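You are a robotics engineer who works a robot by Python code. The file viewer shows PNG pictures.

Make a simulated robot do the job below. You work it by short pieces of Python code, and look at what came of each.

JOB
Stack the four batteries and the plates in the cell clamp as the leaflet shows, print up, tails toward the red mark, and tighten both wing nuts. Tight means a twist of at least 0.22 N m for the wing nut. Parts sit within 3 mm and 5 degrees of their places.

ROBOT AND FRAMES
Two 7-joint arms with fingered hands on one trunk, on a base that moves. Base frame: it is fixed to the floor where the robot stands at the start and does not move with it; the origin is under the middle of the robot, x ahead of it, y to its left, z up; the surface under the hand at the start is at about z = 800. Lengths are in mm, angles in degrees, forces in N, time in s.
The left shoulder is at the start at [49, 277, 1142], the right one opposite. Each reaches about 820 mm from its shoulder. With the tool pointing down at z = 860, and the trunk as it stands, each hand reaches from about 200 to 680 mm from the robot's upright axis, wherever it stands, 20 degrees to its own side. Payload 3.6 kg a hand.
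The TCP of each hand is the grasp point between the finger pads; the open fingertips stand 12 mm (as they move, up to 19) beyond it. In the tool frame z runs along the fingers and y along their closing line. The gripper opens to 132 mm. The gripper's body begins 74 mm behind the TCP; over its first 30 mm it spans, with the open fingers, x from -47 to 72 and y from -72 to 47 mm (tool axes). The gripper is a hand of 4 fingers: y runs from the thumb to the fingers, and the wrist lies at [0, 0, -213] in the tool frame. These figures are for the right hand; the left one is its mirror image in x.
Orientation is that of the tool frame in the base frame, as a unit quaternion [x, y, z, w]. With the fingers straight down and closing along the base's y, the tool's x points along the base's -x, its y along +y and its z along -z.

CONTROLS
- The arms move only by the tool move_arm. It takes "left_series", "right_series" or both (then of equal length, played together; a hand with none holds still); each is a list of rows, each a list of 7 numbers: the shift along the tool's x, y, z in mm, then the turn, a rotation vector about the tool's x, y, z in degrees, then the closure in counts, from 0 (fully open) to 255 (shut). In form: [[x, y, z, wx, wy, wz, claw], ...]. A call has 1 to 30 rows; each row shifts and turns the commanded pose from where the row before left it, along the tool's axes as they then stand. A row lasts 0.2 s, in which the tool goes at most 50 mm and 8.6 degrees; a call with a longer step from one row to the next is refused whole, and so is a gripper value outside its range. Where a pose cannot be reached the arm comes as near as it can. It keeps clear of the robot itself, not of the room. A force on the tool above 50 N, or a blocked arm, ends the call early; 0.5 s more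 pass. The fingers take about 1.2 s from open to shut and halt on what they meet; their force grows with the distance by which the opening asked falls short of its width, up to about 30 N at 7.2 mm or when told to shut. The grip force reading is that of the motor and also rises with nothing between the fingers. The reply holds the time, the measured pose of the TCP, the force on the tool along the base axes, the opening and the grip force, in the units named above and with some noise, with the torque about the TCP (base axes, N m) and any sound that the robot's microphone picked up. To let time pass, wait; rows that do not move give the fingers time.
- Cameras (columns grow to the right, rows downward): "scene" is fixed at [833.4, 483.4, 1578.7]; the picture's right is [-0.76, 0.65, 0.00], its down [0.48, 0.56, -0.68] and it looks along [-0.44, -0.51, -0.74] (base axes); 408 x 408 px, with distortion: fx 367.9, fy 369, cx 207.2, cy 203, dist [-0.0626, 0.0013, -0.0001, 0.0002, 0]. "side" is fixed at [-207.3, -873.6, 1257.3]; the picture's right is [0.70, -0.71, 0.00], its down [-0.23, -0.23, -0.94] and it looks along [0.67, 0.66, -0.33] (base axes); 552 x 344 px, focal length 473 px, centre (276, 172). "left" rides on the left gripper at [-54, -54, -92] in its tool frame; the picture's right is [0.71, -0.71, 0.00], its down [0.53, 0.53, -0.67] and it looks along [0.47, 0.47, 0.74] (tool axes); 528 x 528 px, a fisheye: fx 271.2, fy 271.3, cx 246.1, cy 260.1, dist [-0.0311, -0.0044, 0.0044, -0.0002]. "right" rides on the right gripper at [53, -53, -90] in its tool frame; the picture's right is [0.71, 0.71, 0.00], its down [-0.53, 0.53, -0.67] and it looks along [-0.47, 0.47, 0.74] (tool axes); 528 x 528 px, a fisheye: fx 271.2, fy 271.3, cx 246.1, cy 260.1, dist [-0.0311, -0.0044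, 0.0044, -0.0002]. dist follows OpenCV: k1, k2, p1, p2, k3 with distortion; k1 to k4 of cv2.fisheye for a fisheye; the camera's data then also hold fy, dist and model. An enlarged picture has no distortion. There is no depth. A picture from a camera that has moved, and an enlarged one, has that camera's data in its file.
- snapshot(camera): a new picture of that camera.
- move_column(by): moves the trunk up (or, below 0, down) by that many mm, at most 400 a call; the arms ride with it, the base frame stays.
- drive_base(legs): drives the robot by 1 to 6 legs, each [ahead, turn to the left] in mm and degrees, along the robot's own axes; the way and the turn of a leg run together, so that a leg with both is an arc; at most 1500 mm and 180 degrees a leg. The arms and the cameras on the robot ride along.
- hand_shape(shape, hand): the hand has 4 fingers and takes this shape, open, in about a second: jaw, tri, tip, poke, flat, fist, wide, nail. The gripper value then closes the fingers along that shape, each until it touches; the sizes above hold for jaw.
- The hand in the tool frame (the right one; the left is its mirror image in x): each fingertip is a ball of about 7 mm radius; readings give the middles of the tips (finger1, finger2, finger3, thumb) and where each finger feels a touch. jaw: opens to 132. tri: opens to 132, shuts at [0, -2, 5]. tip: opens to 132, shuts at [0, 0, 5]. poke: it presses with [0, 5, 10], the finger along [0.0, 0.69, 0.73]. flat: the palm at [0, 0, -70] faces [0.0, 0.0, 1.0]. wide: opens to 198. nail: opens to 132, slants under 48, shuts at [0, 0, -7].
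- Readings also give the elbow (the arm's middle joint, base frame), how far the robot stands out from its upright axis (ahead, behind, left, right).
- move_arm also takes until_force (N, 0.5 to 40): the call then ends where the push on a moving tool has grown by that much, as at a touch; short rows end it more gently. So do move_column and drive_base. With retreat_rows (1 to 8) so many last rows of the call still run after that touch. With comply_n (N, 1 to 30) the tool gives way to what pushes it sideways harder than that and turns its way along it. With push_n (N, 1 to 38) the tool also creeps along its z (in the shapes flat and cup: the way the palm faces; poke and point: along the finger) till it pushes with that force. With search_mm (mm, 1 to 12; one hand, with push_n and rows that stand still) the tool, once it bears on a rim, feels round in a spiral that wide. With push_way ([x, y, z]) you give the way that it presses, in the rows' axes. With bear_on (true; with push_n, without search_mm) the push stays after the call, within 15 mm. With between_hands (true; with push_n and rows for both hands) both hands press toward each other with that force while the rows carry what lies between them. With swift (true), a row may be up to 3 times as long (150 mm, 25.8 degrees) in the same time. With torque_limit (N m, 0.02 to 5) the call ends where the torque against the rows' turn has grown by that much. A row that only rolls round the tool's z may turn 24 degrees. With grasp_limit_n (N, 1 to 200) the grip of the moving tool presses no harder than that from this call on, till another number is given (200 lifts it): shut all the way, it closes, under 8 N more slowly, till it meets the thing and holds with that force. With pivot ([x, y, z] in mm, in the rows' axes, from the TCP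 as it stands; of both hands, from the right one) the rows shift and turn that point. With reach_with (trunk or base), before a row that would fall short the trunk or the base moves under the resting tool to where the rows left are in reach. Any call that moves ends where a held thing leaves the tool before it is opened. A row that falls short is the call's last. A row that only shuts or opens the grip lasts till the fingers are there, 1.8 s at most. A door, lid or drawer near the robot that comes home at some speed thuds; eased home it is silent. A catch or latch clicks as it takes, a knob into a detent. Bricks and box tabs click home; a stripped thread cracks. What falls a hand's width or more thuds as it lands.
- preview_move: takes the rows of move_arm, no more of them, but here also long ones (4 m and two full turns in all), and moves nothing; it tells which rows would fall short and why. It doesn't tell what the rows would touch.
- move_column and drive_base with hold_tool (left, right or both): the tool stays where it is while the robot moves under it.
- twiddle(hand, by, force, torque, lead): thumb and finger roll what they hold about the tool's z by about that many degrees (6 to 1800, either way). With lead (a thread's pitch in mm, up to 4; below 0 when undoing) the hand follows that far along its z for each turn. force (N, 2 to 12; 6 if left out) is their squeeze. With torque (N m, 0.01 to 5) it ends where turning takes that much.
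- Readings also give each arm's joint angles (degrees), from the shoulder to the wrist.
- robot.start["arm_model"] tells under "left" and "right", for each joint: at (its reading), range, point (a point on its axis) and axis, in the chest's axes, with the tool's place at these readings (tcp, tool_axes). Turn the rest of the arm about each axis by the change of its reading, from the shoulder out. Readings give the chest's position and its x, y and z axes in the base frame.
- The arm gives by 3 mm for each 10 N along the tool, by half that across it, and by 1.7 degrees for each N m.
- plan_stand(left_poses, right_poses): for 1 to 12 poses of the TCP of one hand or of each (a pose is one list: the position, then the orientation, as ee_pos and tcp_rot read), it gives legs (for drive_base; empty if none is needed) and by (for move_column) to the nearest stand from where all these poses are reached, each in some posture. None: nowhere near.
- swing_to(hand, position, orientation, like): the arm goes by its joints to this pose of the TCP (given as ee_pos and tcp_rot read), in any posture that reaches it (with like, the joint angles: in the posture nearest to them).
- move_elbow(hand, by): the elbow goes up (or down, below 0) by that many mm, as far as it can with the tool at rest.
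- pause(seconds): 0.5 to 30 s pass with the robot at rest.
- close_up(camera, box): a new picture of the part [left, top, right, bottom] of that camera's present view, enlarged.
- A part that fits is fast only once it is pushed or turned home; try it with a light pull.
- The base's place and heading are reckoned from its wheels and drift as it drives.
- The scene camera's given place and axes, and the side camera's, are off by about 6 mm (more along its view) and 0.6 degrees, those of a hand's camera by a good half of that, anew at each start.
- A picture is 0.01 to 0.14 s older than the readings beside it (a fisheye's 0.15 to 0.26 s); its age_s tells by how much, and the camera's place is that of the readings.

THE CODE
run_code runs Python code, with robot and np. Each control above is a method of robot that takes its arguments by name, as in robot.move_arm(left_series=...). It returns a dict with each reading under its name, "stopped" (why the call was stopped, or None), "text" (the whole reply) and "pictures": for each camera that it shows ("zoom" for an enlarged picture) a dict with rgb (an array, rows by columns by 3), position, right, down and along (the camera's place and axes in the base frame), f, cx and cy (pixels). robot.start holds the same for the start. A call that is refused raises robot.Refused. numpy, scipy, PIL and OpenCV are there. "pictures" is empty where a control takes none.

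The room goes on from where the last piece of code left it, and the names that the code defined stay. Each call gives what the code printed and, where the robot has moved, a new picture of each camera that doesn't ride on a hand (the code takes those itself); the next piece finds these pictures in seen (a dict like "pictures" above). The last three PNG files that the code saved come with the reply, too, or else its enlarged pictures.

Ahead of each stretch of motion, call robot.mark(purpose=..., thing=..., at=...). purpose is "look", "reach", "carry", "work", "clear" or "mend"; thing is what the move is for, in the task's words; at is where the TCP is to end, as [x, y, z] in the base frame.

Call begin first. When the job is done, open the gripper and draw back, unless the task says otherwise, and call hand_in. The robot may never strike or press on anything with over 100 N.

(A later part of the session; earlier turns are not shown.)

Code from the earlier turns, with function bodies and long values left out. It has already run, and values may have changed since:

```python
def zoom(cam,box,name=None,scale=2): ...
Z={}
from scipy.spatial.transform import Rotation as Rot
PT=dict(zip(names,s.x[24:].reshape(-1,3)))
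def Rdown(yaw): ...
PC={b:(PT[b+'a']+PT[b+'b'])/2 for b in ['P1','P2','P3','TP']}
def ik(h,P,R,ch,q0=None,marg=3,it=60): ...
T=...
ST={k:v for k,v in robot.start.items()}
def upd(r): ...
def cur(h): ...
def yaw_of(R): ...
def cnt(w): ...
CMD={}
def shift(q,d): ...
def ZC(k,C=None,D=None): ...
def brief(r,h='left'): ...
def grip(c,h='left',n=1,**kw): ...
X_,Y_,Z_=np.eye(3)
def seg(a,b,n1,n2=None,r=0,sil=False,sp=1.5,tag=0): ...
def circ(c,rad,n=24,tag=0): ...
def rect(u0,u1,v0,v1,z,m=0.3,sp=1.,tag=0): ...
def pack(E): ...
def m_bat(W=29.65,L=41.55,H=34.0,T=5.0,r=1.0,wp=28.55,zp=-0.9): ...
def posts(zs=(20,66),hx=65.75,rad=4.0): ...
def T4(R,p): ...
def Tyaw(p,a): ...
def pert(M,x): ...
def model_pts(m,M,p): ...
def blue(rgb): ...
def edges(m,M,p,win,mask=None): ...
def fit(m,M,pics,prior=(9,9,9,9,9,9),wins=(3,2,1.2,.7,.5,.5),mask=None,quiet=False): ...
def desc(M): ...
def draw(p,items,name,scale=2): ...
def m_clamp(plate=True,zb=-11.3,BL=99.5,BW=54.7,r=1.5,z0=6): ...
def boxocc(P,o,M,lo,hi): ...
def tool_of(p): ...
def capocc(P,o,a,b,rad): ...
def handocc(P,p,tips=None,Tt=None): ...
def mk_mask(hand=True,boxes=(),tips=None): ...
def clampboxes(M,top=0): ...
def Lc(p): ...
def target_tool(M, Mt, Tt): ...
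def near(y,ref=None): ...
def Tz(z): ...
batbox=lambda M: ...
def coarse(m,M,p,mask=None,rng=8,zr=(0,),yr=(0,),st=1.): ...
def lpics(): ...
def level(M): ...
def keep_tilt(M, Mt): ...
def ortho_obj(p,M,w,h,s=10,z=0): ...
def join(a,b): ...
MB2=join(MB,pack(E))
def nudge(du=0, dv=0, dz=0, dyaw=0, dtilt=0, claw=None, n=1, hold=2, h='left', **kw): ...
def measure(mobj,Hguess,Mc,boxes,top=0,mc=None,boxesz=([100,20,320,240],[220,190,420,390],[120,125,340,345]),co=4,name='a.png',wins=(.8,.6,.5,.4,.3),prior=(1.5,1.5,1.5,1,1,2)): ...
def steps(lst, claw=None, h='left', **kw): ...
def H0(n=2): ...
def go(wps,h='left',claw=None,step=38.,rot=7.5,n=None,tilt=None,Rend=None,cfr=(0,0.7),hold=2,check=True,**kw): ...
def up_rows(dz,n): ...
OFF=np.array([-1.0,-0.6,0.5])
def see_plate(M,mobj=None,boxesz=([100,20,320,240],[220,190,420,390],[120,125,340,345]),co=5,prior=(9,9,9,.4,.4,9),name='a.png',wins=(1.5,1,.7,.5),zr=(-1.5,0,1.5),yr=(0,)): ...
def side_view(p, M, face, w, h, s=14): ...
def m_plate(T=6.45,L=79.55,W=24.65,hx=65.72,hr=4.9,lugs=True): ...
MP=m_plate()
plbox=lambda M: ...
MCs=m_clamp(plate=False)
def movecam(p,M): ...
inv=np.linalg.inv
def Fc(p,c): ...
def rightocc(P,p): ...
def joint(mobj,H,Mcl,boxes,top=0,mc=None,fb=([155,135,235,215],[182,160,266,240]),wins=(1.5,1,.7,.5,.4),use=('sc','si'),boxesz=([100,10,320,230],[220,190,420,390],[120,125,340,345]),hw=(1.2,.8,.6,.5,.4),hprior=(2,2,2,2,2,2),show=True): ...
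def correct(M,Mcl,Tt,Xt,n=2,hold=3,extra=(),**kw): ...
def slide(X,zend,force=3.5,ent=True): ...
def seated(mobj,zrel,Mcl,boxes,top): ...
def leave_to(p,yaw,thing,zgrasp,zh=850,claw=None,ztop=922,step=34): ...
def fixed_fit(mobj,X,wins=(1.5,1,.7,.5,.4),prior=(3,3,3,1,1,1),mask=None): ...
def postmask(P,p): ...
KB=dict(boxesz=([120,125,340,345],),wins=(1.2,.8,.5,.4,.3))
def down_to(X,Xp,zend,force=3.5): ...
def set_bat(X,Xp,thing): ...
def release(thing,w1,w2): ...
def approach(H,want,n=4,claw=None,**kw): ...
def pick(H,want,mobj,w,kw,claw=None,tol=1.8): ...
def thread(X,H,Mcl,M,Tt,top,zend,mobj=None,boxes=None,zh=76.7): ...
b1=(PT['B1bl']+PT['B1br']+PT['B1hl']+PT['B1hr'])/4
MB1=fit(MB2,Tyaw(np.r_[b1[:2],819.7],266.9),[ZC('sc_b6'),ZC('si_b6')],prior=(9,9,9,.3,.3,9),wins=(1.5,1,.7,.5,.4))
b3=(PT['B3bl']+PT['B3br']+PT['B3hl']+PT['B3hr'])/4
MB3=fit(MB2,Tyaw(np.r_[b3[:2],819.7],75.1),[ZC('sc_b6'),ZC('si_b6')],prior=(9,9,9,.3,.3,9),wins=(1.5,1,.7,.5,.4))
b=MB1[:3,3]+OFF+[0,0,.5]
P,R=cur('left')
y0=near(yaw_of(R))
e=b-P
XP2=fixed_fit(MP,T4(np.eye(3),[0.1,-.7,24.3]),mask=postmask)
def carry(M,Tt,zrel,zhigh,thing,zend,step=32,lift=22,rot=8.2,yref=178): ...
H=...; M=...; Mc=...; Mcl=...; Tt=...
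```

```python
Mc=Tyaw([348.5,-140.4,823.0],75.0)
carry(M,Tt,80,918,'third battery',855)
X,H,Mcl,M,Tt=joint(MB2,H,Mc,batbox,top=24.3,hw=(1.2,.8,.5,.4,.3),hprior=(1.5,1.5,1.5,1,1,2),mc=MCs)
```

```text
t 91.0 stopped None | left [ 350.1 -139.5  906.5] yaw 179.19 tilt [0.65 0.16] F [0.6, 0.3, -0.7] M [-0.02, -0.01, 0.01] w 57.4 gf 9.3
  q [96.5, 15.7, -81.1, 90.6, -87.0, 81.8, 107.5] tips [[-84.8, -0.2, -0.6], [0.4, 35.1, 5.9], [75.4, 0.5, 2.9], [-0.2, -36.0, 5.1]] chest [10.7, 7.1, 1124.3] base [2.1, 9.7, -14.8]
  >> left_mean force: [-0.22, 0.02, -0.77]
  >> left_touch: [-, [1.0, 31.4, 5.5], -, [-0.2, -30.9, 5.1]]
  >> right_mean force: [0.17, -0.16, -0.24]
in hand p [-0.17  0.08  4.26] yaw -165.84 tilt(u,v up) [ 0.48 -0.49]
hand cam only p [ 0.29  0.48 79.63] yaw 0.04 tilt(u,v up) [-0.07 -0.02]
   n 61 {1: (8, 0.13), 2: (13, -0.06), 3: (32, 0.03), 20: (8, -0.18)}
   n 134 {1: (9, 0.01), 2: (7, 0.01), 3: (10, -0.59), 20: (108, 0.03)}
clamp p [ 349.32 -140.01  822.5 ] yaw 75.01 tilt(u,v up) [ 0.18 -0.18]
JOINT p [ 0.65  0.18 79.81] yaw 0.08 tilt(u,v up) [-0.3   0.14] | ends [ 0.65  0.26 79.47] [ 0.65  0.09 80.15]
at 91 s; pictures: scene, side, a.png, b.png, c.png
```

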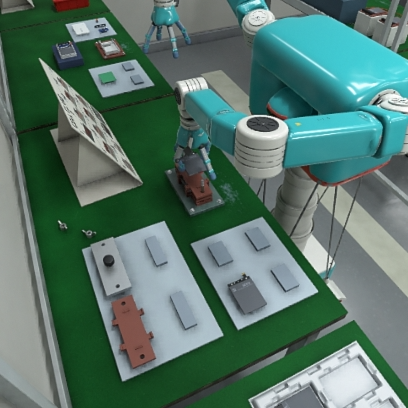

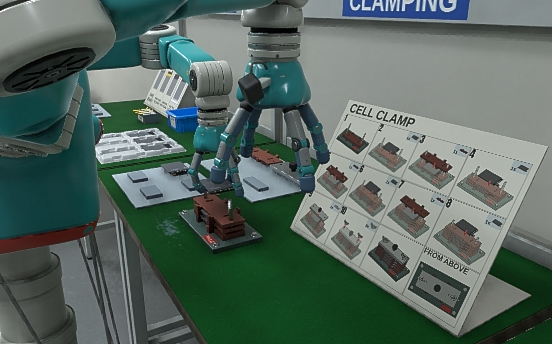

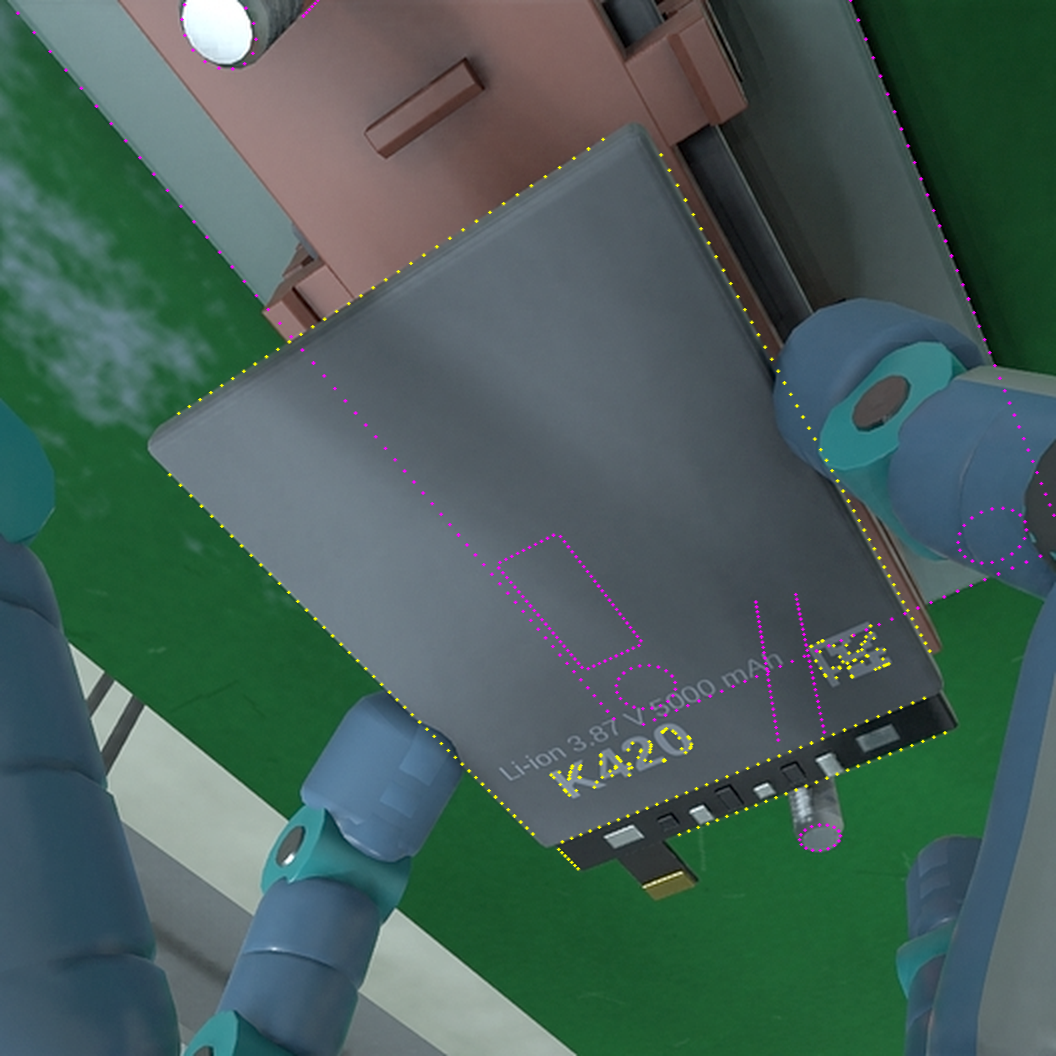

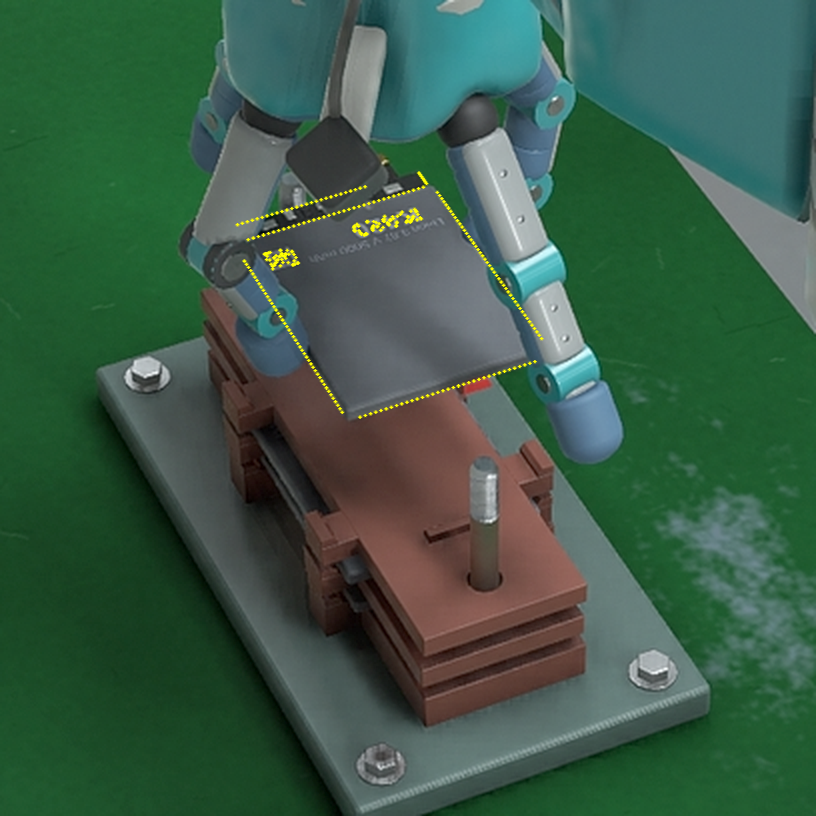

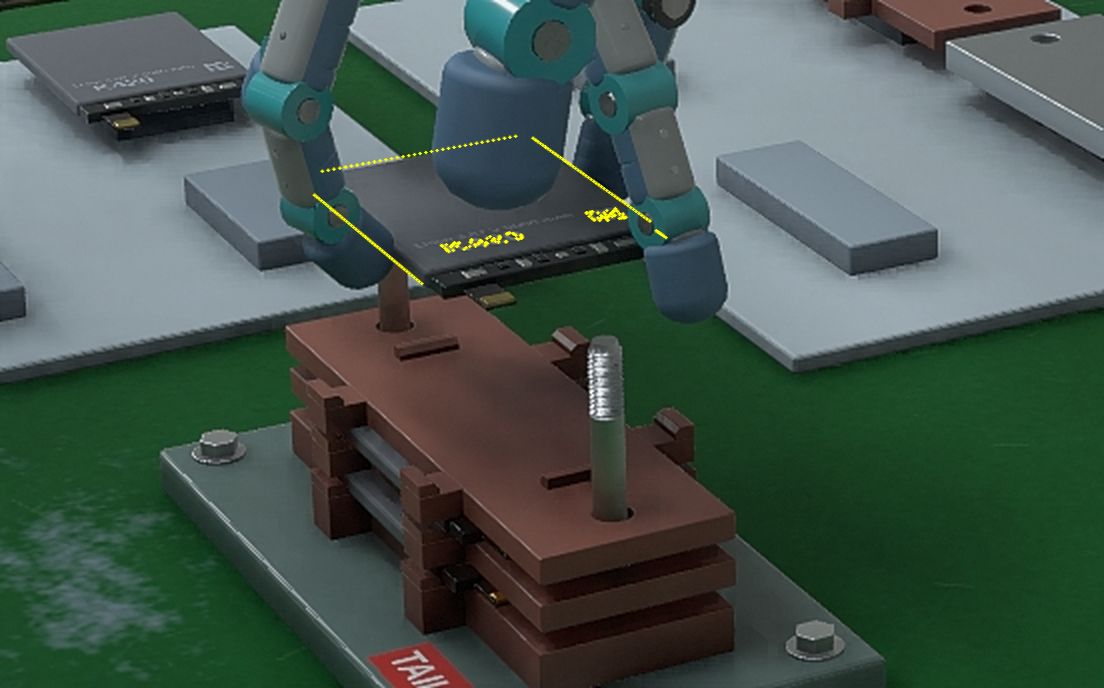

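```python
def set_bat(X,Xp,H):
    du,dv=Xp[0,3]-X[0,3],Xp[1,3]*.6-X[1,3]; dy=np.degrees(np.arctan2(Xp[1,0],Xp[0,0])-np.arctan2(X[1,0],X[0,0]))
    low=max(ST['left_fingertips'][0][2],ST['left_fingertips'][2][2])+5.6
    D=X[2,3]-(Xp[2,3]+max(5.0,low-H[2,3]-0.3)); n=int(np.ceil(D/0.8))
    return steps([(du,dv,-D/n,dy)]+[(0,0,-D/n)]*(n-1)+[(0,0,0)]*2,until_force=1.8)
def place_bat(X,H,Mcl,Xp,thing):
    r=down_to(X,Xp,Xp[2,3]+12)
    X,H,Mcl,M,Tt=joint(MB2,H,Mcl,batbox,top=Xp[2,3],hw=(.8,.5,.4,.3),hprior=(1.5,1.5,1.5,1,1,2),mc=MCs,fb=([155,140,235,220],[182,175,266,242]),show=False)
    if r['stopped'] or np.abs(X[:2,3]-Xp[:2,3]).max()>2: return X,H,Mcl,M,Tt
    set_bat(X,Xp,H)
    M,H,Mcl,Tt,pf=measure(MB2,H,Mcl,batbox,top=Xp[2,3],mc=MCs,co=2); X=inv(Mcl)@M
    if np.abs(X[:2,3]-Xp[:2,3]).max()<1.2 and X[2,3]<Xp[2,3]+9.3:
        release(thing,60,73)
        M,H,Mcl,Tt,pf=seated(MB2,Xp[2,3]+5,Mcl,batbox,Xp[2,3]); X=inv(Mcl)@M
    return X,H,Mcl,M,Tt
X,H,Mcl,M,Tt=place_bat(X,H,Mcl,XP2,'third battery')
Z['si_12']=zoom('side',[190,185,255,235],'b.png')
```

```text
t 94.0 stopped None | left [ 349.9 -142.3  862.3] yaw 179.68 tilt [ 0.49 -0.  ] F [-0.4, -0.1, -1.5] M [0.02, 0.02, -0.01] w 57.4 gf 9.9
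  q [93.0, 13.7, -84.6, 88.9, -90.7, 78.5, 107.8] tips [[-84.8, -0.2, -0.6], [0.4, 35.1, 5.9], [75.4, 0.5, 2.9], [-0.2, -36.0, 5.1]] chest [10.7, 7.1, 1124.3] base [2.1, 9.7, -14.8]
  >> left_mean force: [-0.4, -0.08, -0.41]
  >> left_touch: [-, [1.6, 30.3, 4.6], -, [-0.6, -32.4, 5.4]]
  >> right_mean force: [-0.33, 0.4, 0.66]
in hand p [-0.22  0.03  4.06] yaw -165.88 tilt(u,v up) [ 0.24 -0.49]
hand cam only p [-0.12 -0.79 36.44] yaw 0.53 tilt(u,v up) [0.19 0.2 ]
   n 45 {1: (7, 0.35), 2: (14, 0.27), 3: (24, 0.0)}
   n 133 {1: (9, 0.16), 2: (14, -0.07), 3: (26, -0.35), 20: (84, 0.04)}
clamp p [ 348.39 -141.58  822.05] yaw 75.28 tilt(u,v up) [ 0.3  -0.33]
JOINT p [-0.08 -0.81 36.34] yaw 0.45 tilt(u,v up) [-0.24  0.33] | ends [-0.08 -0.3  36.07] [-0.07 -1.33 36.61]
t 96.6 stopped stopped in row 10 (left hand): the force on the tool changed by as much as was asked; the commanded pose now lies on the row's line, as far along as the tool got | left [ 348.5 -140.7  856. ] yaw 179.76 tilt [ 0.57 -0.08] F [1.2, -0.4, 1.4] M [-0.12, 0.0, 0.01] w 57.2 gf 10.0
  q [92.4, 13.5, -85.1, 89.1, -91.4, 77.8, 108.1] tips [[-84.8, -0.2, -0.6], [0.4, 35.1, 5.9], [76.2, 0.9, 3.3], [-0.2, -36.0, 5.1]] chest [10.6, 7.2, 1124.3] base [2.1, 9.7, -14.8]
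  >> left_touch: [-, [0.5, 30.6, 4.5], [76.6, -0.3, 9.5], [-0.9, -32.0, 5.3]]
  >> stopped in row 10 (left hand): the force on the tool changed by as much as was asked; the commanded pose now lies on the row's line, as far along as the tool got
   n 58 mad 0.05 {1: (10, -0.06), 2: (20, 0.06), 3: (28, -0.01)}
   n 211 mad 0.04 {1: (5, 0.22), 2: (17, 0.02), 4: (26, -0.17), 5: (7, -0.17), 6: (36, 0.03), 20: (120, -0.01)}
   n 277 mad 0.03 {1: (31, 0.07), 2: (29, 0.0), 3: (28, 0.01), 4: (26, -0.15), 5: (7, -0.15), 6: (36, 0.04), 20: (120, -0.0)}
held p [ 348.67 -141.13  851.57] yaw 75.93 tilt(u,v up) [1.63 0.31] 
in hand p [-0.11  0.03  4.09] yaw -165.93 tilt(u,v up) [-1.51 -0.8 ]
   n 133 mad 0.03 {7: (27, -0.02), 9: (11, -0.11), 11: (9, 0.0), 12: (36, 0.01), 13: (30, -0.01), 15: (20, -0.3)}
   n 29 mad 0.06 {8: (27, -0.02), 11: (2, -0.07)}
   n 81 mad 0.05 {7: (25, -0.0), 8: (27, -0.01), 9: (5, -0.12), 11: (10, -0.01), 12: (14, -0.05)}
clamp p [ 349.12 -141.27  821.64] yaw 75.32 tilt(u,v up) [-0.12 -0.1 ]
HELD IN CLAMP p [-0.05  0.42 29.93] yaw 0.60 tilt(u,v up) [1.75 0.4 ]
t 98.1 stopped None | left [ 349.1 -140.7  856.6] yaw 179.68 tilt [0.57 0.08] F [-0.3, 0.1, 0.9] M [-0.02, 0.01, -0.01] w 72.6 gf 0.1
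  q [92.3, 13.4, -85.2, 88.8, -91.3, 77.9, 107.9] tips [[-95.7, -0.1, -8.8], [-0.3, 43.1, 5.4], [92.9, -0.2, -6.9], [0.3, -42.7, 3.9]] chest [10.6, 7.1, 1124.3] base [2.1, 9.7, -14.8]
  >> left_mean force: [-0.12, 0.27, 0.91]
  >> right_mean force: [-0.09, -0.01, -0.1]
   n 61 mad 0.18 {2: (28, 0.06), 3: (33, -0.11)}
   n 175 mad 0.11 {2: (22, 0.29), 4: (27, -0.04), 5: (7, 0.42), 6: (36, 0.04), 20: (83, 0.0)}
   n 224 mad 0.12 {2: (34, 0.11), 3: (33, 0.02), 4: (27, -0.03), 5: (7, 0.45), 6: (36, 0.06), 20: (87, -0.01)}
held p [ 349.84 -141.31  852.06] yaw 74.15 tilt(u,v up) [0.81 1.84] 
in hand p [ 0.54 -1.75  3.78] yaw -164.21 tilt(u,v up) [-0.62 -2.29]
   n 163 mad 0.05 {2: (10, -0.6), 7: (28, -0.0), 9: (16, -0.16), 11: (11, 0.01), 12: (32, 0.03), 13: (32, -0.01), 15: (34, -0.26)}
   n 32 mad 0.06 {8: (30, 0.01), 11: (2, -0.07)}
   n 82 mad 0.03 {2: (1, 0.27), 7: (26, 0.02), 8: (30, -0.01), 9: (4, -0.18), 11: (10, 0.01), 12: (11, -0.03)}
clamp p [ 348.07 -140.91  822.67] yaw 75.28 tilt(u,v up) [-0.23 -0.13]
HELD IN CLAMP p [-0.06 -1.89 29.39] yaw -1.13 tilt(u,v up) [1.04 1.98]
at 98 s; pictures: scene, side, a.png, b.png
```

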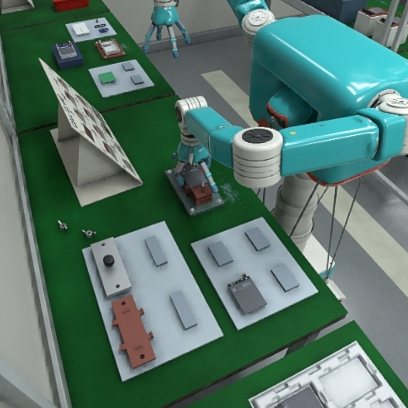

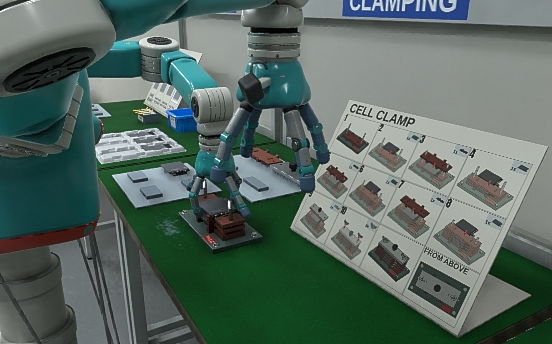

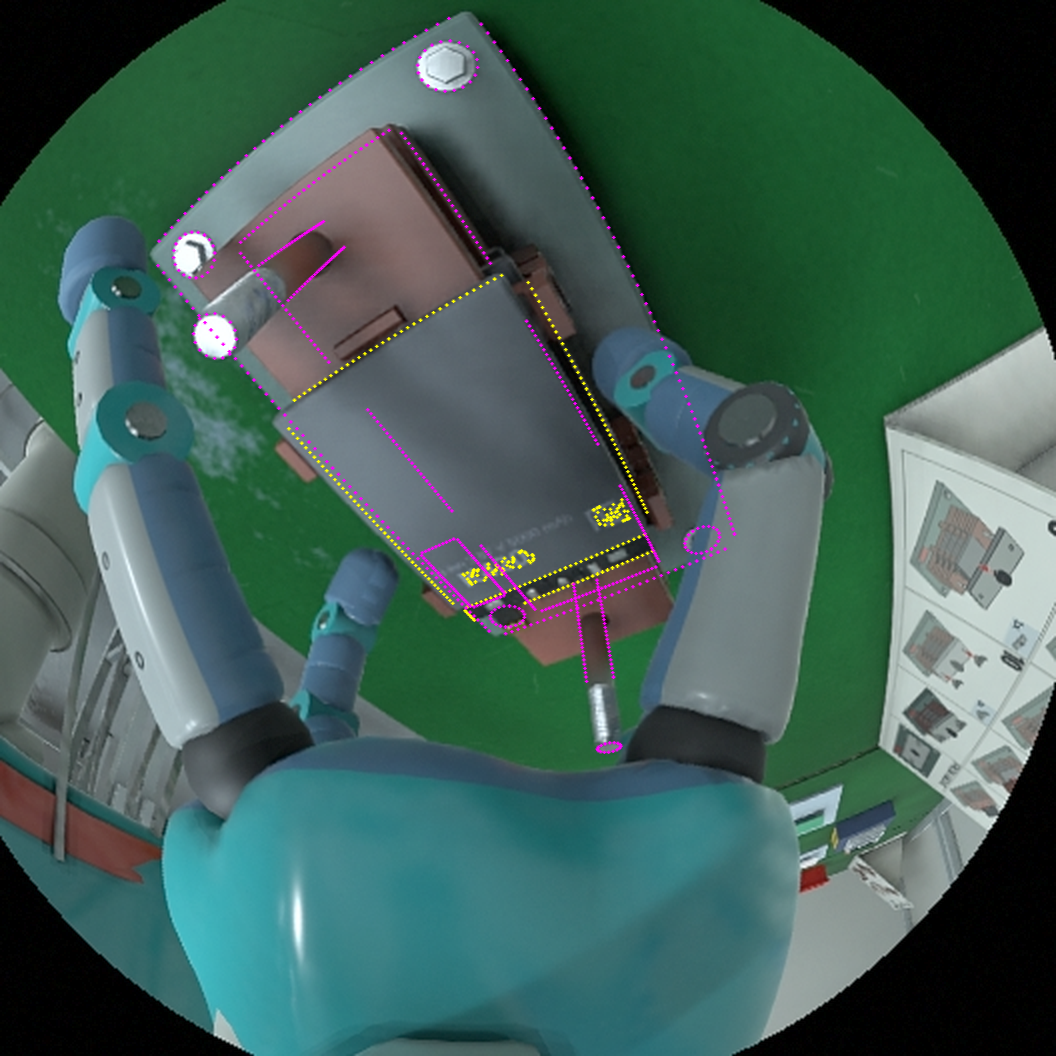

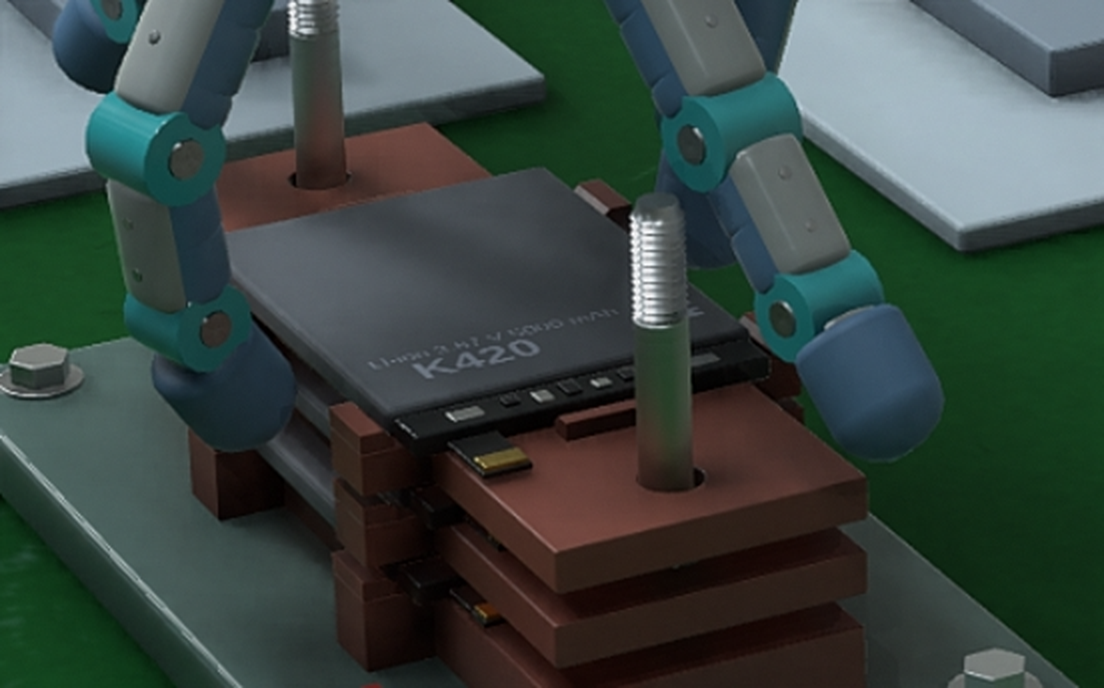

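```python
Tt=tool_of(Lc(robot.snapshot(camera='left')['pictures']['left']))
M,H,Mcl,Tt,pf=measure(MB2,inv(Tt)@Mcl@Tyaw([0,0.4,29.3],0.5),Mcl,batbox,top=24.2,mc=MCs,co=2,wins=(1.2,.8,.5,.4,.3),prior=(3,3,3,1.5,1.5,2))
print(np.array(ST['chest position']),ST['robot x, y, heading'])
CHN=(np.array(ST['chest position']),np.array(ST['chest axes']).T)
def chest_after(legs):
    x,y,h=ST['robot x, y, heading']; A=T4(Rot.from_euler('z',h,degrees=True).as_matrix(),[x,y,0]); B=A.copy()
    for d,t in legs:
        for i in range(20): B=B@Tyaw([0,0,0],t/40)@Tyaw([d/20,0,0],t/40)
    D=B@inv(A); return (D[:3,:3]@CHN[0]+D[:3,3],D[:3,:3]@CHN[1]),B
T['N1']=np.array([675,-179,815.]);T['N2']=np.array([718,-248,815.]);T['pA']=np.array([333,-203,895.]);T['pB']=np.array([367,-76,895.]);T['TP']=np.array([685,-47,850.]);T['TPh']=np.array([685,-47,900.]);T['pBh']=T['pB']+[0,0,40];T['pAh']=T['pA']+[0,0,40]
for legs in ([[55,0]],[[70,0]],[[55,-15]],[[55,0],[0,-25]],[[40,0],[0,-30]]):
    ch,B=chest_after(legs); n=np.array([.967,-.255]); hd=np.degrees(np.arctan2(B[1,0],B[0,0]))
    cl=min(217.5-n@(B@[112,s*136,0,1])[:2] for s in(1,-1))
    print(legs,B[:2,3],round(hd,1),'cable clearance',round(cl))
    for k in ['B3','P3','TP','TPh','cl','clh','N1','N2','pA','pAh','pB','pBh']:
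        q,e,el=ik('left',T[k],Rdown(90+hd),ch,q0=[85,40,-85,90,-90,78,0],marg=2); print('   ',k,np.round(q),round(e,1))
```

```text
n 76 mad 0.06 {1: (10, -0.1), 2: (36, 0.06), 3: (30, -0.01)}
   n 228 mad 0.03 {1: (4, 0.2), 2: (34, 0.01), 4: (27, -0.13), 5: (7, -0.17), 6: (36, 0.03), 20: (120, -0.01)}
   n 309 mad 0.04 {1: (46, 0.1), 2: (46, -0.0), 3: (27, 0.0), 4: (27, -0.12), 5: (7, -0.15), 6: (36, 0.04), 20: (120, 0.0)}
held p [ 347.75 -140.52  852.1 ] yaw 75.75 tilt(u,v up) [0.44 0.25] 
in hand p [-0.26  0.34  3.73] yaw -165.81 tilt(u,v up) [-0.27 -0.69]
   n 152 mad 0.04 {7: (27, -0.01), 9: (16, -0.17), 11: (11, 0.02), 12: (32, 0.02), 13: (32, -0.01), 15: (34, -0.25)}
   n 32 mad 0.06 {8: (30, 0.01), 11: (2, -0.08)}
   n 80 mad 0.03 {7: (25, 0.01), 8: (30, -0.0), 9: (4, -0.19), 11: (10, 0.02), 12: (11, -0.03)}
clamp p [ 348.07 -140.91  822.66] yaw 75.28 tilt(u,v up) [-0.23 -0.12]
HELD IN CLAMP p [ 0.18  0.35 29.44] yaw 0.47 tilt(u,v up) [0.67 0.37]
[  10.6    7.1 1124.3] [2.1, 9.7, -14.8]
[[55, 0]] [55.28 -4.35] -14.8 cable clearance 51
    B3 [  72.   80.  -91.  125. -100.   65.  -28.] 0.0
    P3 [ 79.  36. -83.  40. -84.  77. -71.] 0.1
    TP [ 87.  13. -82.  26. -85.  81. -61.] 0.1
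    TPh [ 91.  17. -81.  32. -83.  85. -58.] 0.0
    cl [ 89.  12. -87.  98. -97.  77.  13.] 0.0
    clh [ 97.  16. -79. 101. -87.  83.  13.] 0.0
    N1 [ 87. -21. -91.   4. -67.  91. -97.] 82.4
    N2 [ 90. -21. -90.   4. -68.  87. -79.] 199.1
    pA [ 98.   3. -80.  85. -88.  82.  10.] 0.2
    pAh [102.   5. -77.  86. -84.  85.  10.] 0.0
    pB [ 93.  27. -82. 113. -91.  80.  14.] 0.1
    pBh [ 96.  28. -79. 113. -85.  83.  14.] 0.1
[[70, 0]] [69.78 -8.18] -14.8 cable clearance 36
    B3 [  72.   81.  -91.  128. -102.   65.  -26.] 0.0
    P3 [ 78.  41. -83.  50. -85.  76. -66.] 0.0
    TP [ 86.  20. -83.  40. -85.  80. -53.] 0.1
    TPh [ 91.  23. -81.  44. -84.  84. -52.] 0.0
    cl [ 89.  12. -87. 100. -97.  77.  16.] 0.0
    clh [ 97.  16. -79. 103. -87.  83.  16.] 0.0
    N1 [ 88.  -6. -87.  23. -79.  77. -63.] 205.3
    N2 [ 90.   1. -88.  41. -68.  80. -78.] 326.8
    pA [ 98.   3. -80.  88. -89.  82.  13.] 0.0
    pAh [102.   5. -77.  88. -85.  84.  13.] 0.0
    pB [ 93.  26. -82. 115. -91.  80.  17.] 0.1
    pBh [ 97.  28. -79. 116. -86.  83.  17.] 0.0
[[55, -15]] [ 52.84 -11.11] -29.8 cable clearance 20
    B3 [  65.  104.  -96.  137. -106.   55.  -39.] 0.1
    P3 [ 71.  68. -84.  73. -83.  70. -72.] 0.0
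    TP [ 80.  49. -83.  70. -86.  76. -54.] 0.0
    TPh [ 84.  52. -82.  72. -84.  81. -53.] 0.0
    cl [  85.   29.  -89.  114. -100.   76.   13.] 0.0
    clh [ 94.  33. -80. 117. -88.  81.  13.] 0.0
    N1 [ 83.  17. -83.  27. -85.  77. -64.] 0.1
    N2 [ 86.  -2. -82.  16. -80.  78. -85.] 278.6
    pA [ 94.  20. -82. 103. -90.  81.  10.] 0.1
    pAh [ 97.  22. -78. 103. -85.  83.  10.] 0.0
    pB [ 89.  43. -83. 129. -93.  79.  14.] 0.0
    pBh [ 93.  45. -79. 129. -86.  81.  13.] 0.1
[[55, 0], [0, -25]] [55.28 -4.35] -39.8 cable clearance 4
    B3 [ 104.  124. -145.  142. -114.   57.  -51.] 1.5
    P3 [ 66.  86. -87.  87. -80.  63. -77.] 0.0
    TP [ 76.  67. -84.  86. -86.  73. -56.] 0.0
    TPh [ 80.  69. -82.  88. -83.  78. -56.] 0.0
    cl [  83.   37.  -90.  122. -102.   75.   13.] 0.0
    clh [ 92.  42. -81. 126. -88.  81.  12.] 0.0
    N1 [ 78.  41. -84.  59. -86.  74. -57.] 0.1
    N2 [ 83.   2. -84.   4. -76.  81. -96.] 26.2
    pA [ 92.  30. -82. 111. -90.  80.  10.] 0.0
    pAh [ 95.  31. -79. 112. -85.  83.   9.] 0.0
    pB [ 87.  52. -84. 137. -94.  78.  14.] 0.0
    pBh [ 92.  54. -79. 138. -86.  80.  12.] 0.1
[[40, 0], [0, -30]] [40.77 -0.52] -44.8 cable clearance 13
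    B3 [  99.  133. -141.  142. -113.   58.  -61.] 0.3
    P3 [ 64.  92. -89.  87. -77.  60. -84.] 0.1
    TP [ 74.  74. -85.  88. -85.  71. -61.] 0.1
    TPh [ 78.  77. -82.  90. -82.  77. -61.] 0.1
    cl [  82.   44.  -90.  126. -103.   75.   10.] 0.0
    clh [ 91.  49. -81. 129. -88.  80.   9.] 0.0
    N1 [ 76.  49. -84.  63. -86.  73. -61.] 0.3
    N2 [ 81.  31. -88.  30. -77.  74. -77.] 15.6
    pA [ 90.  36. -83. 115. -91.  80.   7.] 0.0
    pAh [ 94.  38. -79. 116. -85.  82.   6.] 0.0
    pB [ 86.  59. -85. 140. -95.  77.   9.] 0.0
    pBh [ 90.  61. -80. 141. -86.  80.   8.] 0.1
at 98 s; pictures: a.png
```

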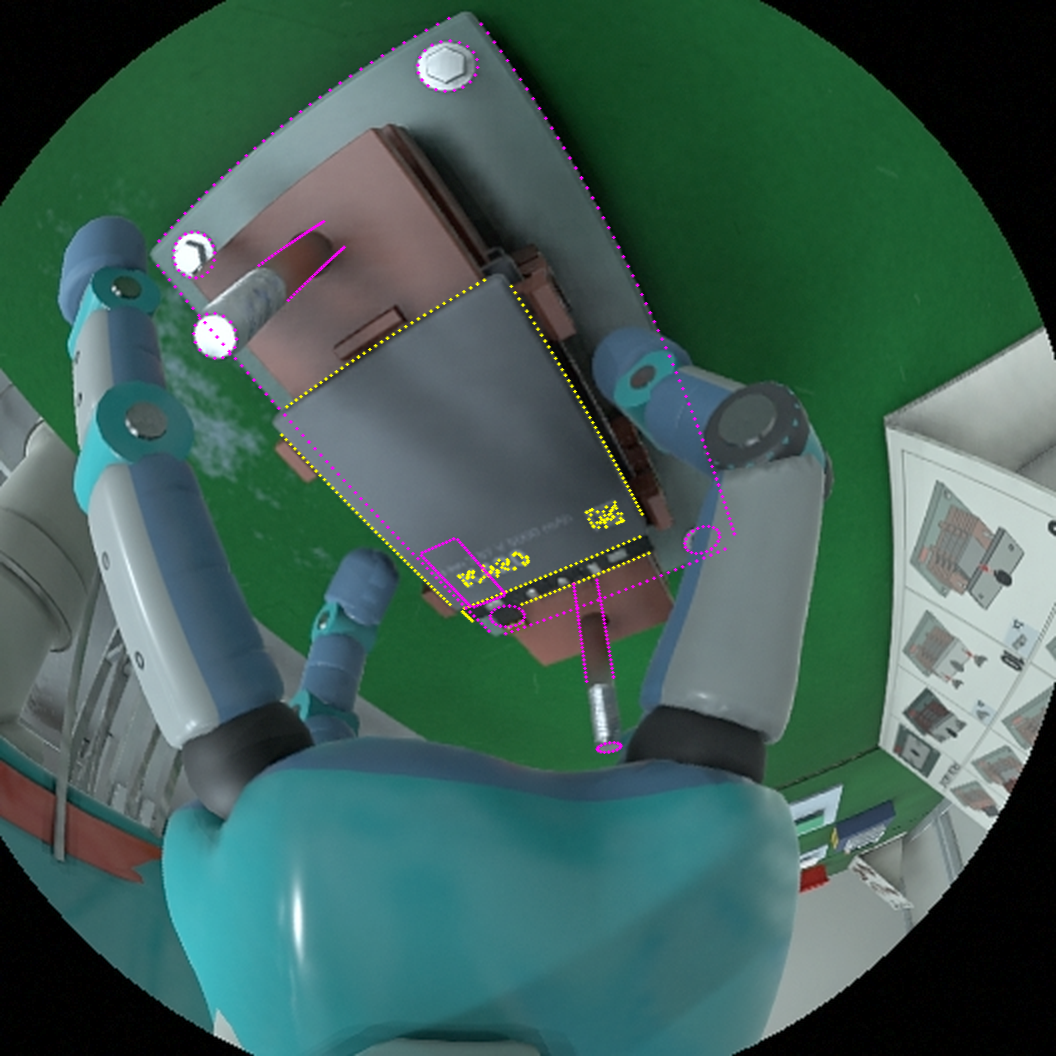

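```python
nvec=np.array([np.cos(np.radians(-14.8)),np.sin(np.radians(-14.8)),0])
b=PC['P3'][:3,3]+OFF+[0.5,-0.5,0.5]
P,R=cur('left'); y0=near(yaw_of(R)); CMD['left']['yaw']=y0; p=b-62*nvec; e=p-P; e[2]=0; L=np.linalg.norm(e); e/=L
robot.mark(purpose='reach',thing='third plate',at=[b[0],b[1],824])
go([((P[0],P[1],P[2]+18),y0),((P[0],P[1],899),y0),(np.r_[(P+e*30)[:2],922],y0),(np.r_[(P+e*(L-45))[:2],900],182),((p[0],p[1],857),182.2)],tilt=0,step=36,claw=cnt(66),cfr=(.3,.8),hold=0)
r=upd(robot.drive_base(legs=[[62,0]])); brief(r)
M,H,Tt=see_plate(Tyaw(b,75.2),MP,co=8,prior=(9,9,9,1,1,9))
XB3=fixed_fit(MB2,Tyaw([0.2,.35,29.3],.4),mask=postmask,wins=(1,.7,.5,.4))
```

```text
t 101.6 stopped None | left [670.2 141.1 854.7] yaw -177.89 tilt [0.08 0.24] F [-0.2, 0.3, 0.0] M [0.02, 0.0, -0.01] w 65.4 gf 0.1
  q [80.9, 41.3, -80.7, 50.3, -85.2, 79.7, 41.2] tips [[-95.7, -0.1, -8.8], [-0.4, 40.5, 4.9], [93.9, 0.1, -6.9], [-0.1, -39.9, 4.8]] chest [10.7, 7.2, 1124.3] base [2.1, 9.7, -14.8]
t 103.1 stopped None | left [729.2 124.  856.5] yaw -177.89 tilt [0.16 0.17] F [-0.7, -0.1, -0.2] M [-0.02, -0.06, 0.0] w 65.5 gf 0.1
  q [81.0, 41.4, -80.8, 50.5, -85.3, 79.7, 41.4] tips [[-95.7, -0.1, -8.8], [-0.4, 40.5, 4.9], [93.9, 0.1, -6.9], [-0.1, -39.9, 4.8]] chest [70.0, -8.2, 1124.3] base [63.1, -4.1, -14.7]
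   n 167 mad 0.05 {1: (42, 0.01), 2: (38, 0.07), 3: (47, -0.07), 5: (40, 0.09)}
   n 149 mad 0.05 {1: (28, 0.03), 2: (35, 0.12), 4: (47, 0.01), 6: (39, -0.05)}
   n 217 mad 0.05 {1: (73, 0.02), 2: (48, 0.06), 4: (47, 0.02), 5: (9, 0.14), 6: (40, -0.04)}
part p [728.98 124.92 823.51] yaw 74.98 tilt(u,v up) [ 0.34 -0.14] 
in tool p [-0.28 -0.01 32.82] yaw -162.83 tilt(u,v up) [-0.2   0.09] 
tool [728.94 124.57 856.34]
   n 296 mad 0.14 {1: (46, 0.23), 2: (35, 0.13), 3: (28, -0.03), 4: (27, -0.2), 5: (7, -0.02), 6: (36, 0.01), 20: (117, -0.04)}
   n 199 mad 0.08 {1: (46, 0.19), 2: (30, 0.04), 3: (35, -0.04), 5: (7, 0.34), 20: (81, -0.0)}
FIXED p [ 0.29  0.4  29.27] yaw 0.65 tilt(u,v up) [0.03 0.14]
at 103 s; pictures: scene, side, a.png, b.png, c.png
```

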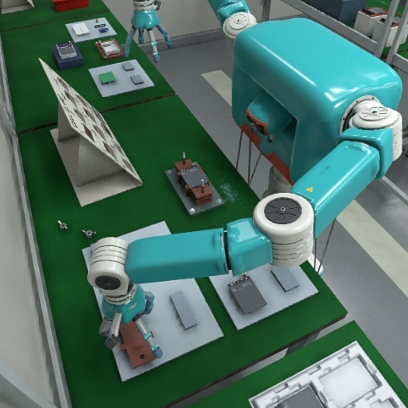

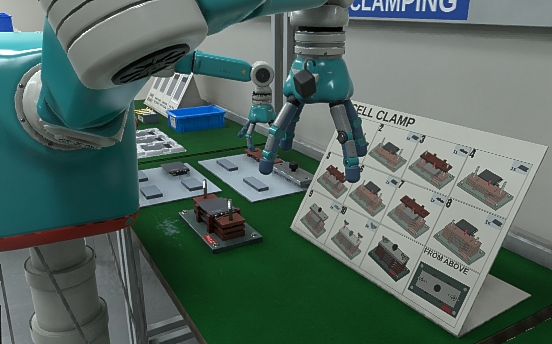

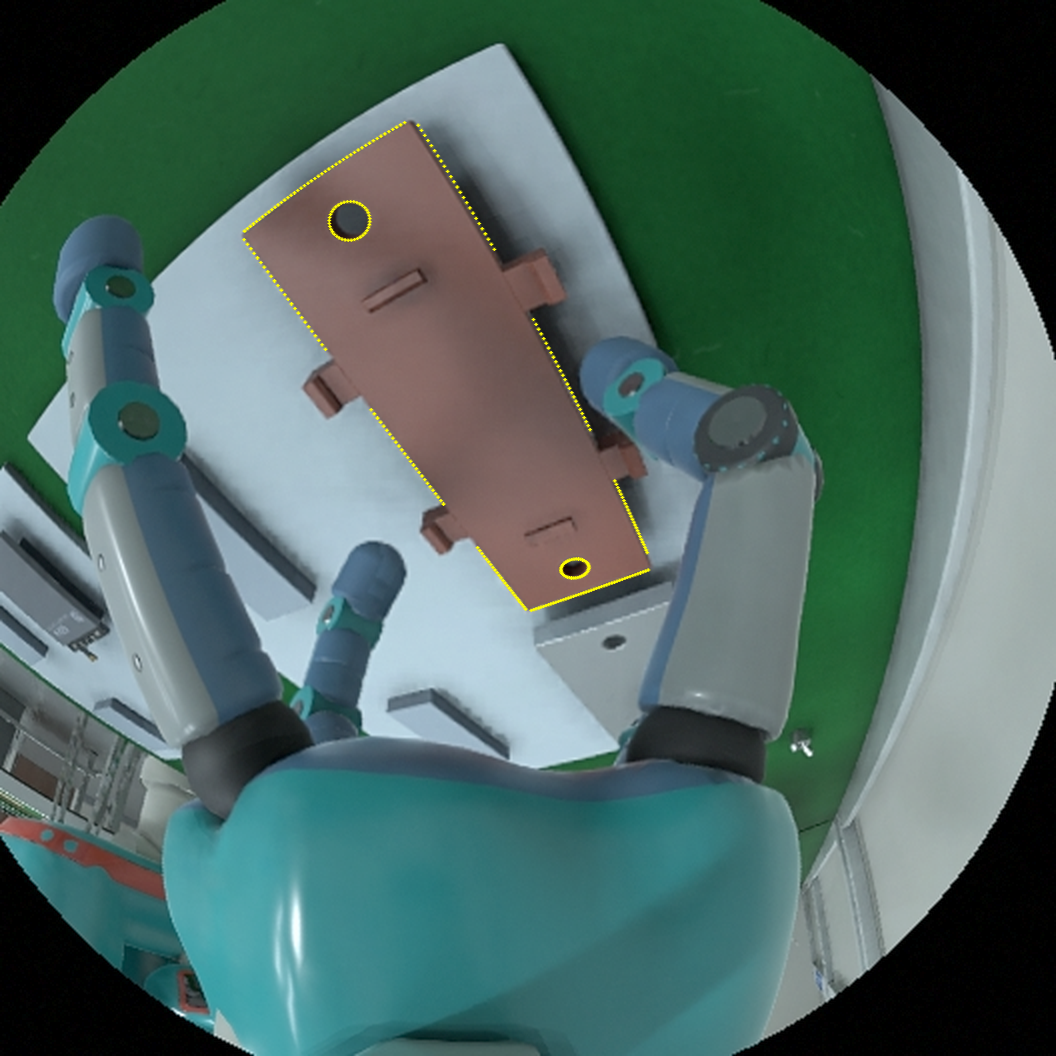

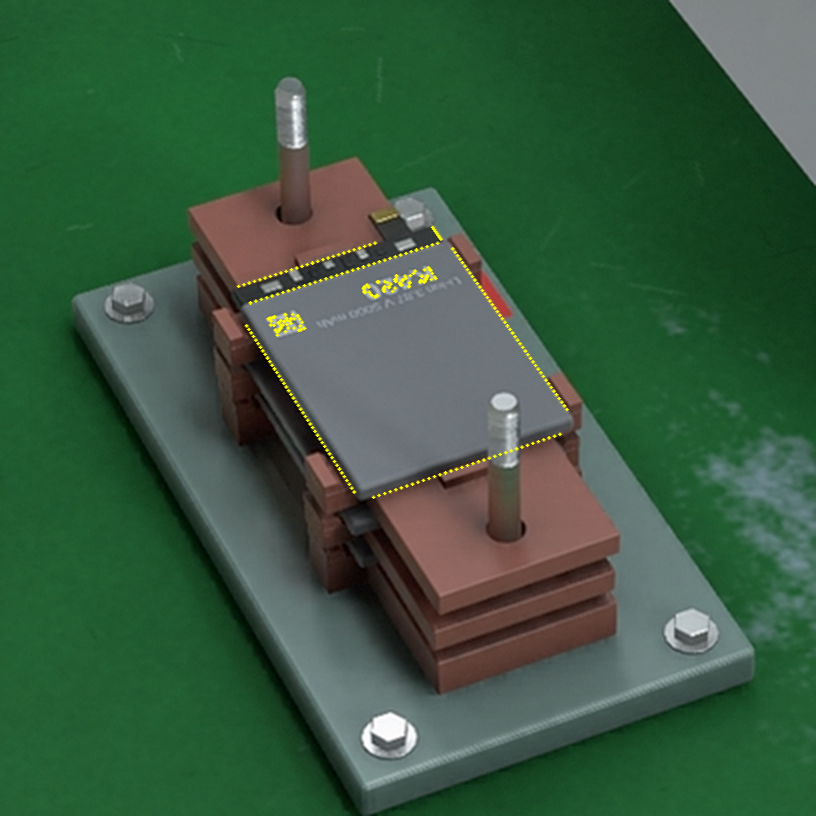

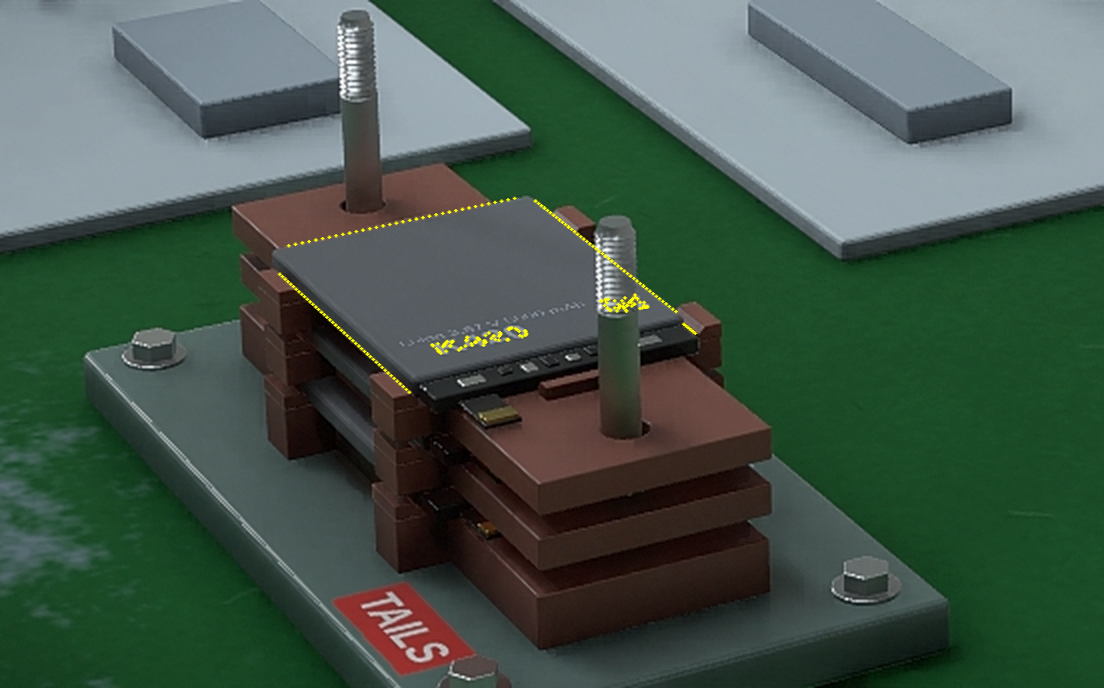

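```python
M,H,Tt=pick(H,np.array([0.6,0.5,2.4]),MP,45,{})
if abs(H[2,3]-2.4)<1.8 and abs(np.degrees(H[2,0]))<2:
    Mc=Tyaw([347.6,-140.0,823.3],75.0)
    carry(M,Tt,82,918,'third plate',865,step=36)
    X,H,Mcl,M,Tt=joint(MP,H,Mc,plbox,top=29.3,mc=MCs)
```

```text
t 105.0 stopped None | left [730.  126.1 824.8] yaw -177.89 tilt [0.16 0.17] F [-0.6, 0.8, -0.1] M [0.02, 0.05, -0.01] w 65.5 gf 0.1
  q [78.5, 39.3, -81.3, 47.8, -86.1, 77.0, 40.2] tips [[-95.7, -0.1, -8.8], [-0.4, 40.5, 4.9], [93.9, 0.1, -6.9], [-0.1, -39.9, 4.8]] chest [70.2, -8.3, 1124.3] base [62.8, -4.0, -14.7]
  >> left_mean force: [0.17, 0.3, 0.05]
  >> right_mean force: [-0.23, -0.09, -0.17]
   n 155 mad 0.05 {1: (26, -0.02), 2: (42, 0.03), 3: (47, -0.01), 5: (40, 0.14)}
   n 130 mad 0.04 {1: (27, 0.02), 2: (33, 0.06), 4: (30, 0.01), 6: (40, -0.1)}
   n 204 mad 0.04 {1: (67, 0.03), 2: (42, 0.04), 4: (30, 0.01), 5: (25, 0.08), 6: (40, -0.09)}
part p [730.44 124.09 822.95] yaw 75.08 tilt(u,v up) [ 0.27 -0.14] 
in tool p [ 0.74 -1.18  2.82] yaw -162.86 tilt(u,v up) [-0.08  0.08] 
tool [729.23 124.78 825.77]
t 106.8 stopped None | left [730.1 125.9 825. ] yaw -177.89 tilt [0.16 0.17] F [-0.8, -0.2, -0.4] M [-0.06, 0.0, -0.01] w 48.7 gf 9.9
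  q [78.5, 39.3, -81.2, 47.8, -86.0, 77.0, 40.2] tips [[-85.8, 0.6, -1.7], [-0.1, 30.4, 4.9], [86.0, -0.2, -1.6], [-0.3, -29.7, 5.3]] chest [70.2, -8.3, 1124.3] base [62.8, -4.0, -14.7]
  >> left_mean force: [-0.03, 0.08, -0.08]
  >> left_touch: [[-82.6, 1.0, 1.7], [1.4, 25.4, 4.5], [83.6, -0.8, 2.1], [-1.4, -25.7, 4.6]]
  >> right_mean force: [0.05, -0.23, 0.03]
   n 119 mad 0.03 {1: (16, -0.0), 2: (27, 0.02), 3: (36, -0.02), 5: (40, 0.12)}
   n 99 mad 0.04 {1: (27, -0.02), 2: (9, 0.1), 4: (23, 0.03), 6: (40, -0.1)}
   n 173 mad 0.04 {1: (51, 0.0), 2: (19, 0.03), 4: (23, 0.04), 5: (40, 0.14), 6: (40, -0.09)}
part p [728.52 123.81 823.1 ] yaw 78.01 tilt(u,v up) [ 0.33 -0.03] 
in tool p [0.82 0.75 2.85] yaw -165.78 tilt(u,v up) [-0.22 -0.05] 
tool [729.23 124.65 825.95]
t 110.6 stopped None | left [ 348.7 -138.5  908.8] yaw 178.87 tilt [-0.16  0.16] F [-0.3, 0.2, -1.3] M [-0.01, 0.01, 0.03] w 48.2 gf 10.1
  q [96.0, 15.2, -79.5, 102.0, -88.3, 82.7, 118.9] tips [[-85.3, 0.5, -0.8], [-0.1, 30.4, 4.9], [80.9, -0.2, 0.8], [-0.3, -29.7, 5.3]] chest [70.1, -8.3, 1124.3] base [62.8, -4.0, -14.7]
  >> left_mean force: [0.13, -0.25, -1.06]
  >> left_touch: [[-81.6, 1.1, 0.4], [1.5, 25.2, 5.2], [81.3, -0.1, 6.4], [-1.4, -26.2, 5.4]]
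  >> right_mean force: [0.07, 0.12, 0.13]
in hand p [1.37 1.24 1.66] yaw -165.78 tilt(u,v up) [-0.61  1.78]
hand cam only p [-0.36  0.9  84.59] yaw -0.45 tilt(u,v up) [ 0.63 -1.51]
   n 97 {2: (30, 0.1), 3: (30, -0.04), 5: (37, -0.31)}
   n 148 {1: (30, -0.19), 2: (15, -0.71), 3: (26, 0.18), 4: (36, -0.15), 5: (40, -0.04), 6: (1, 0.92)}
clamp p [ 347.98 -138.87  823.56] yaw 74.58 tilt(u,v up) [ 0.78 -0.53]
JOINT p [-0.04 -0.09 83.93] yaw 0.11 tilt(u,v up) [-0.1  -0.98] | ends [-0.05  0.04 83.81] [-0.04 -0.21 84.05]
at 111 s; pictures: scene, side, a.png, b.png, c.png
```

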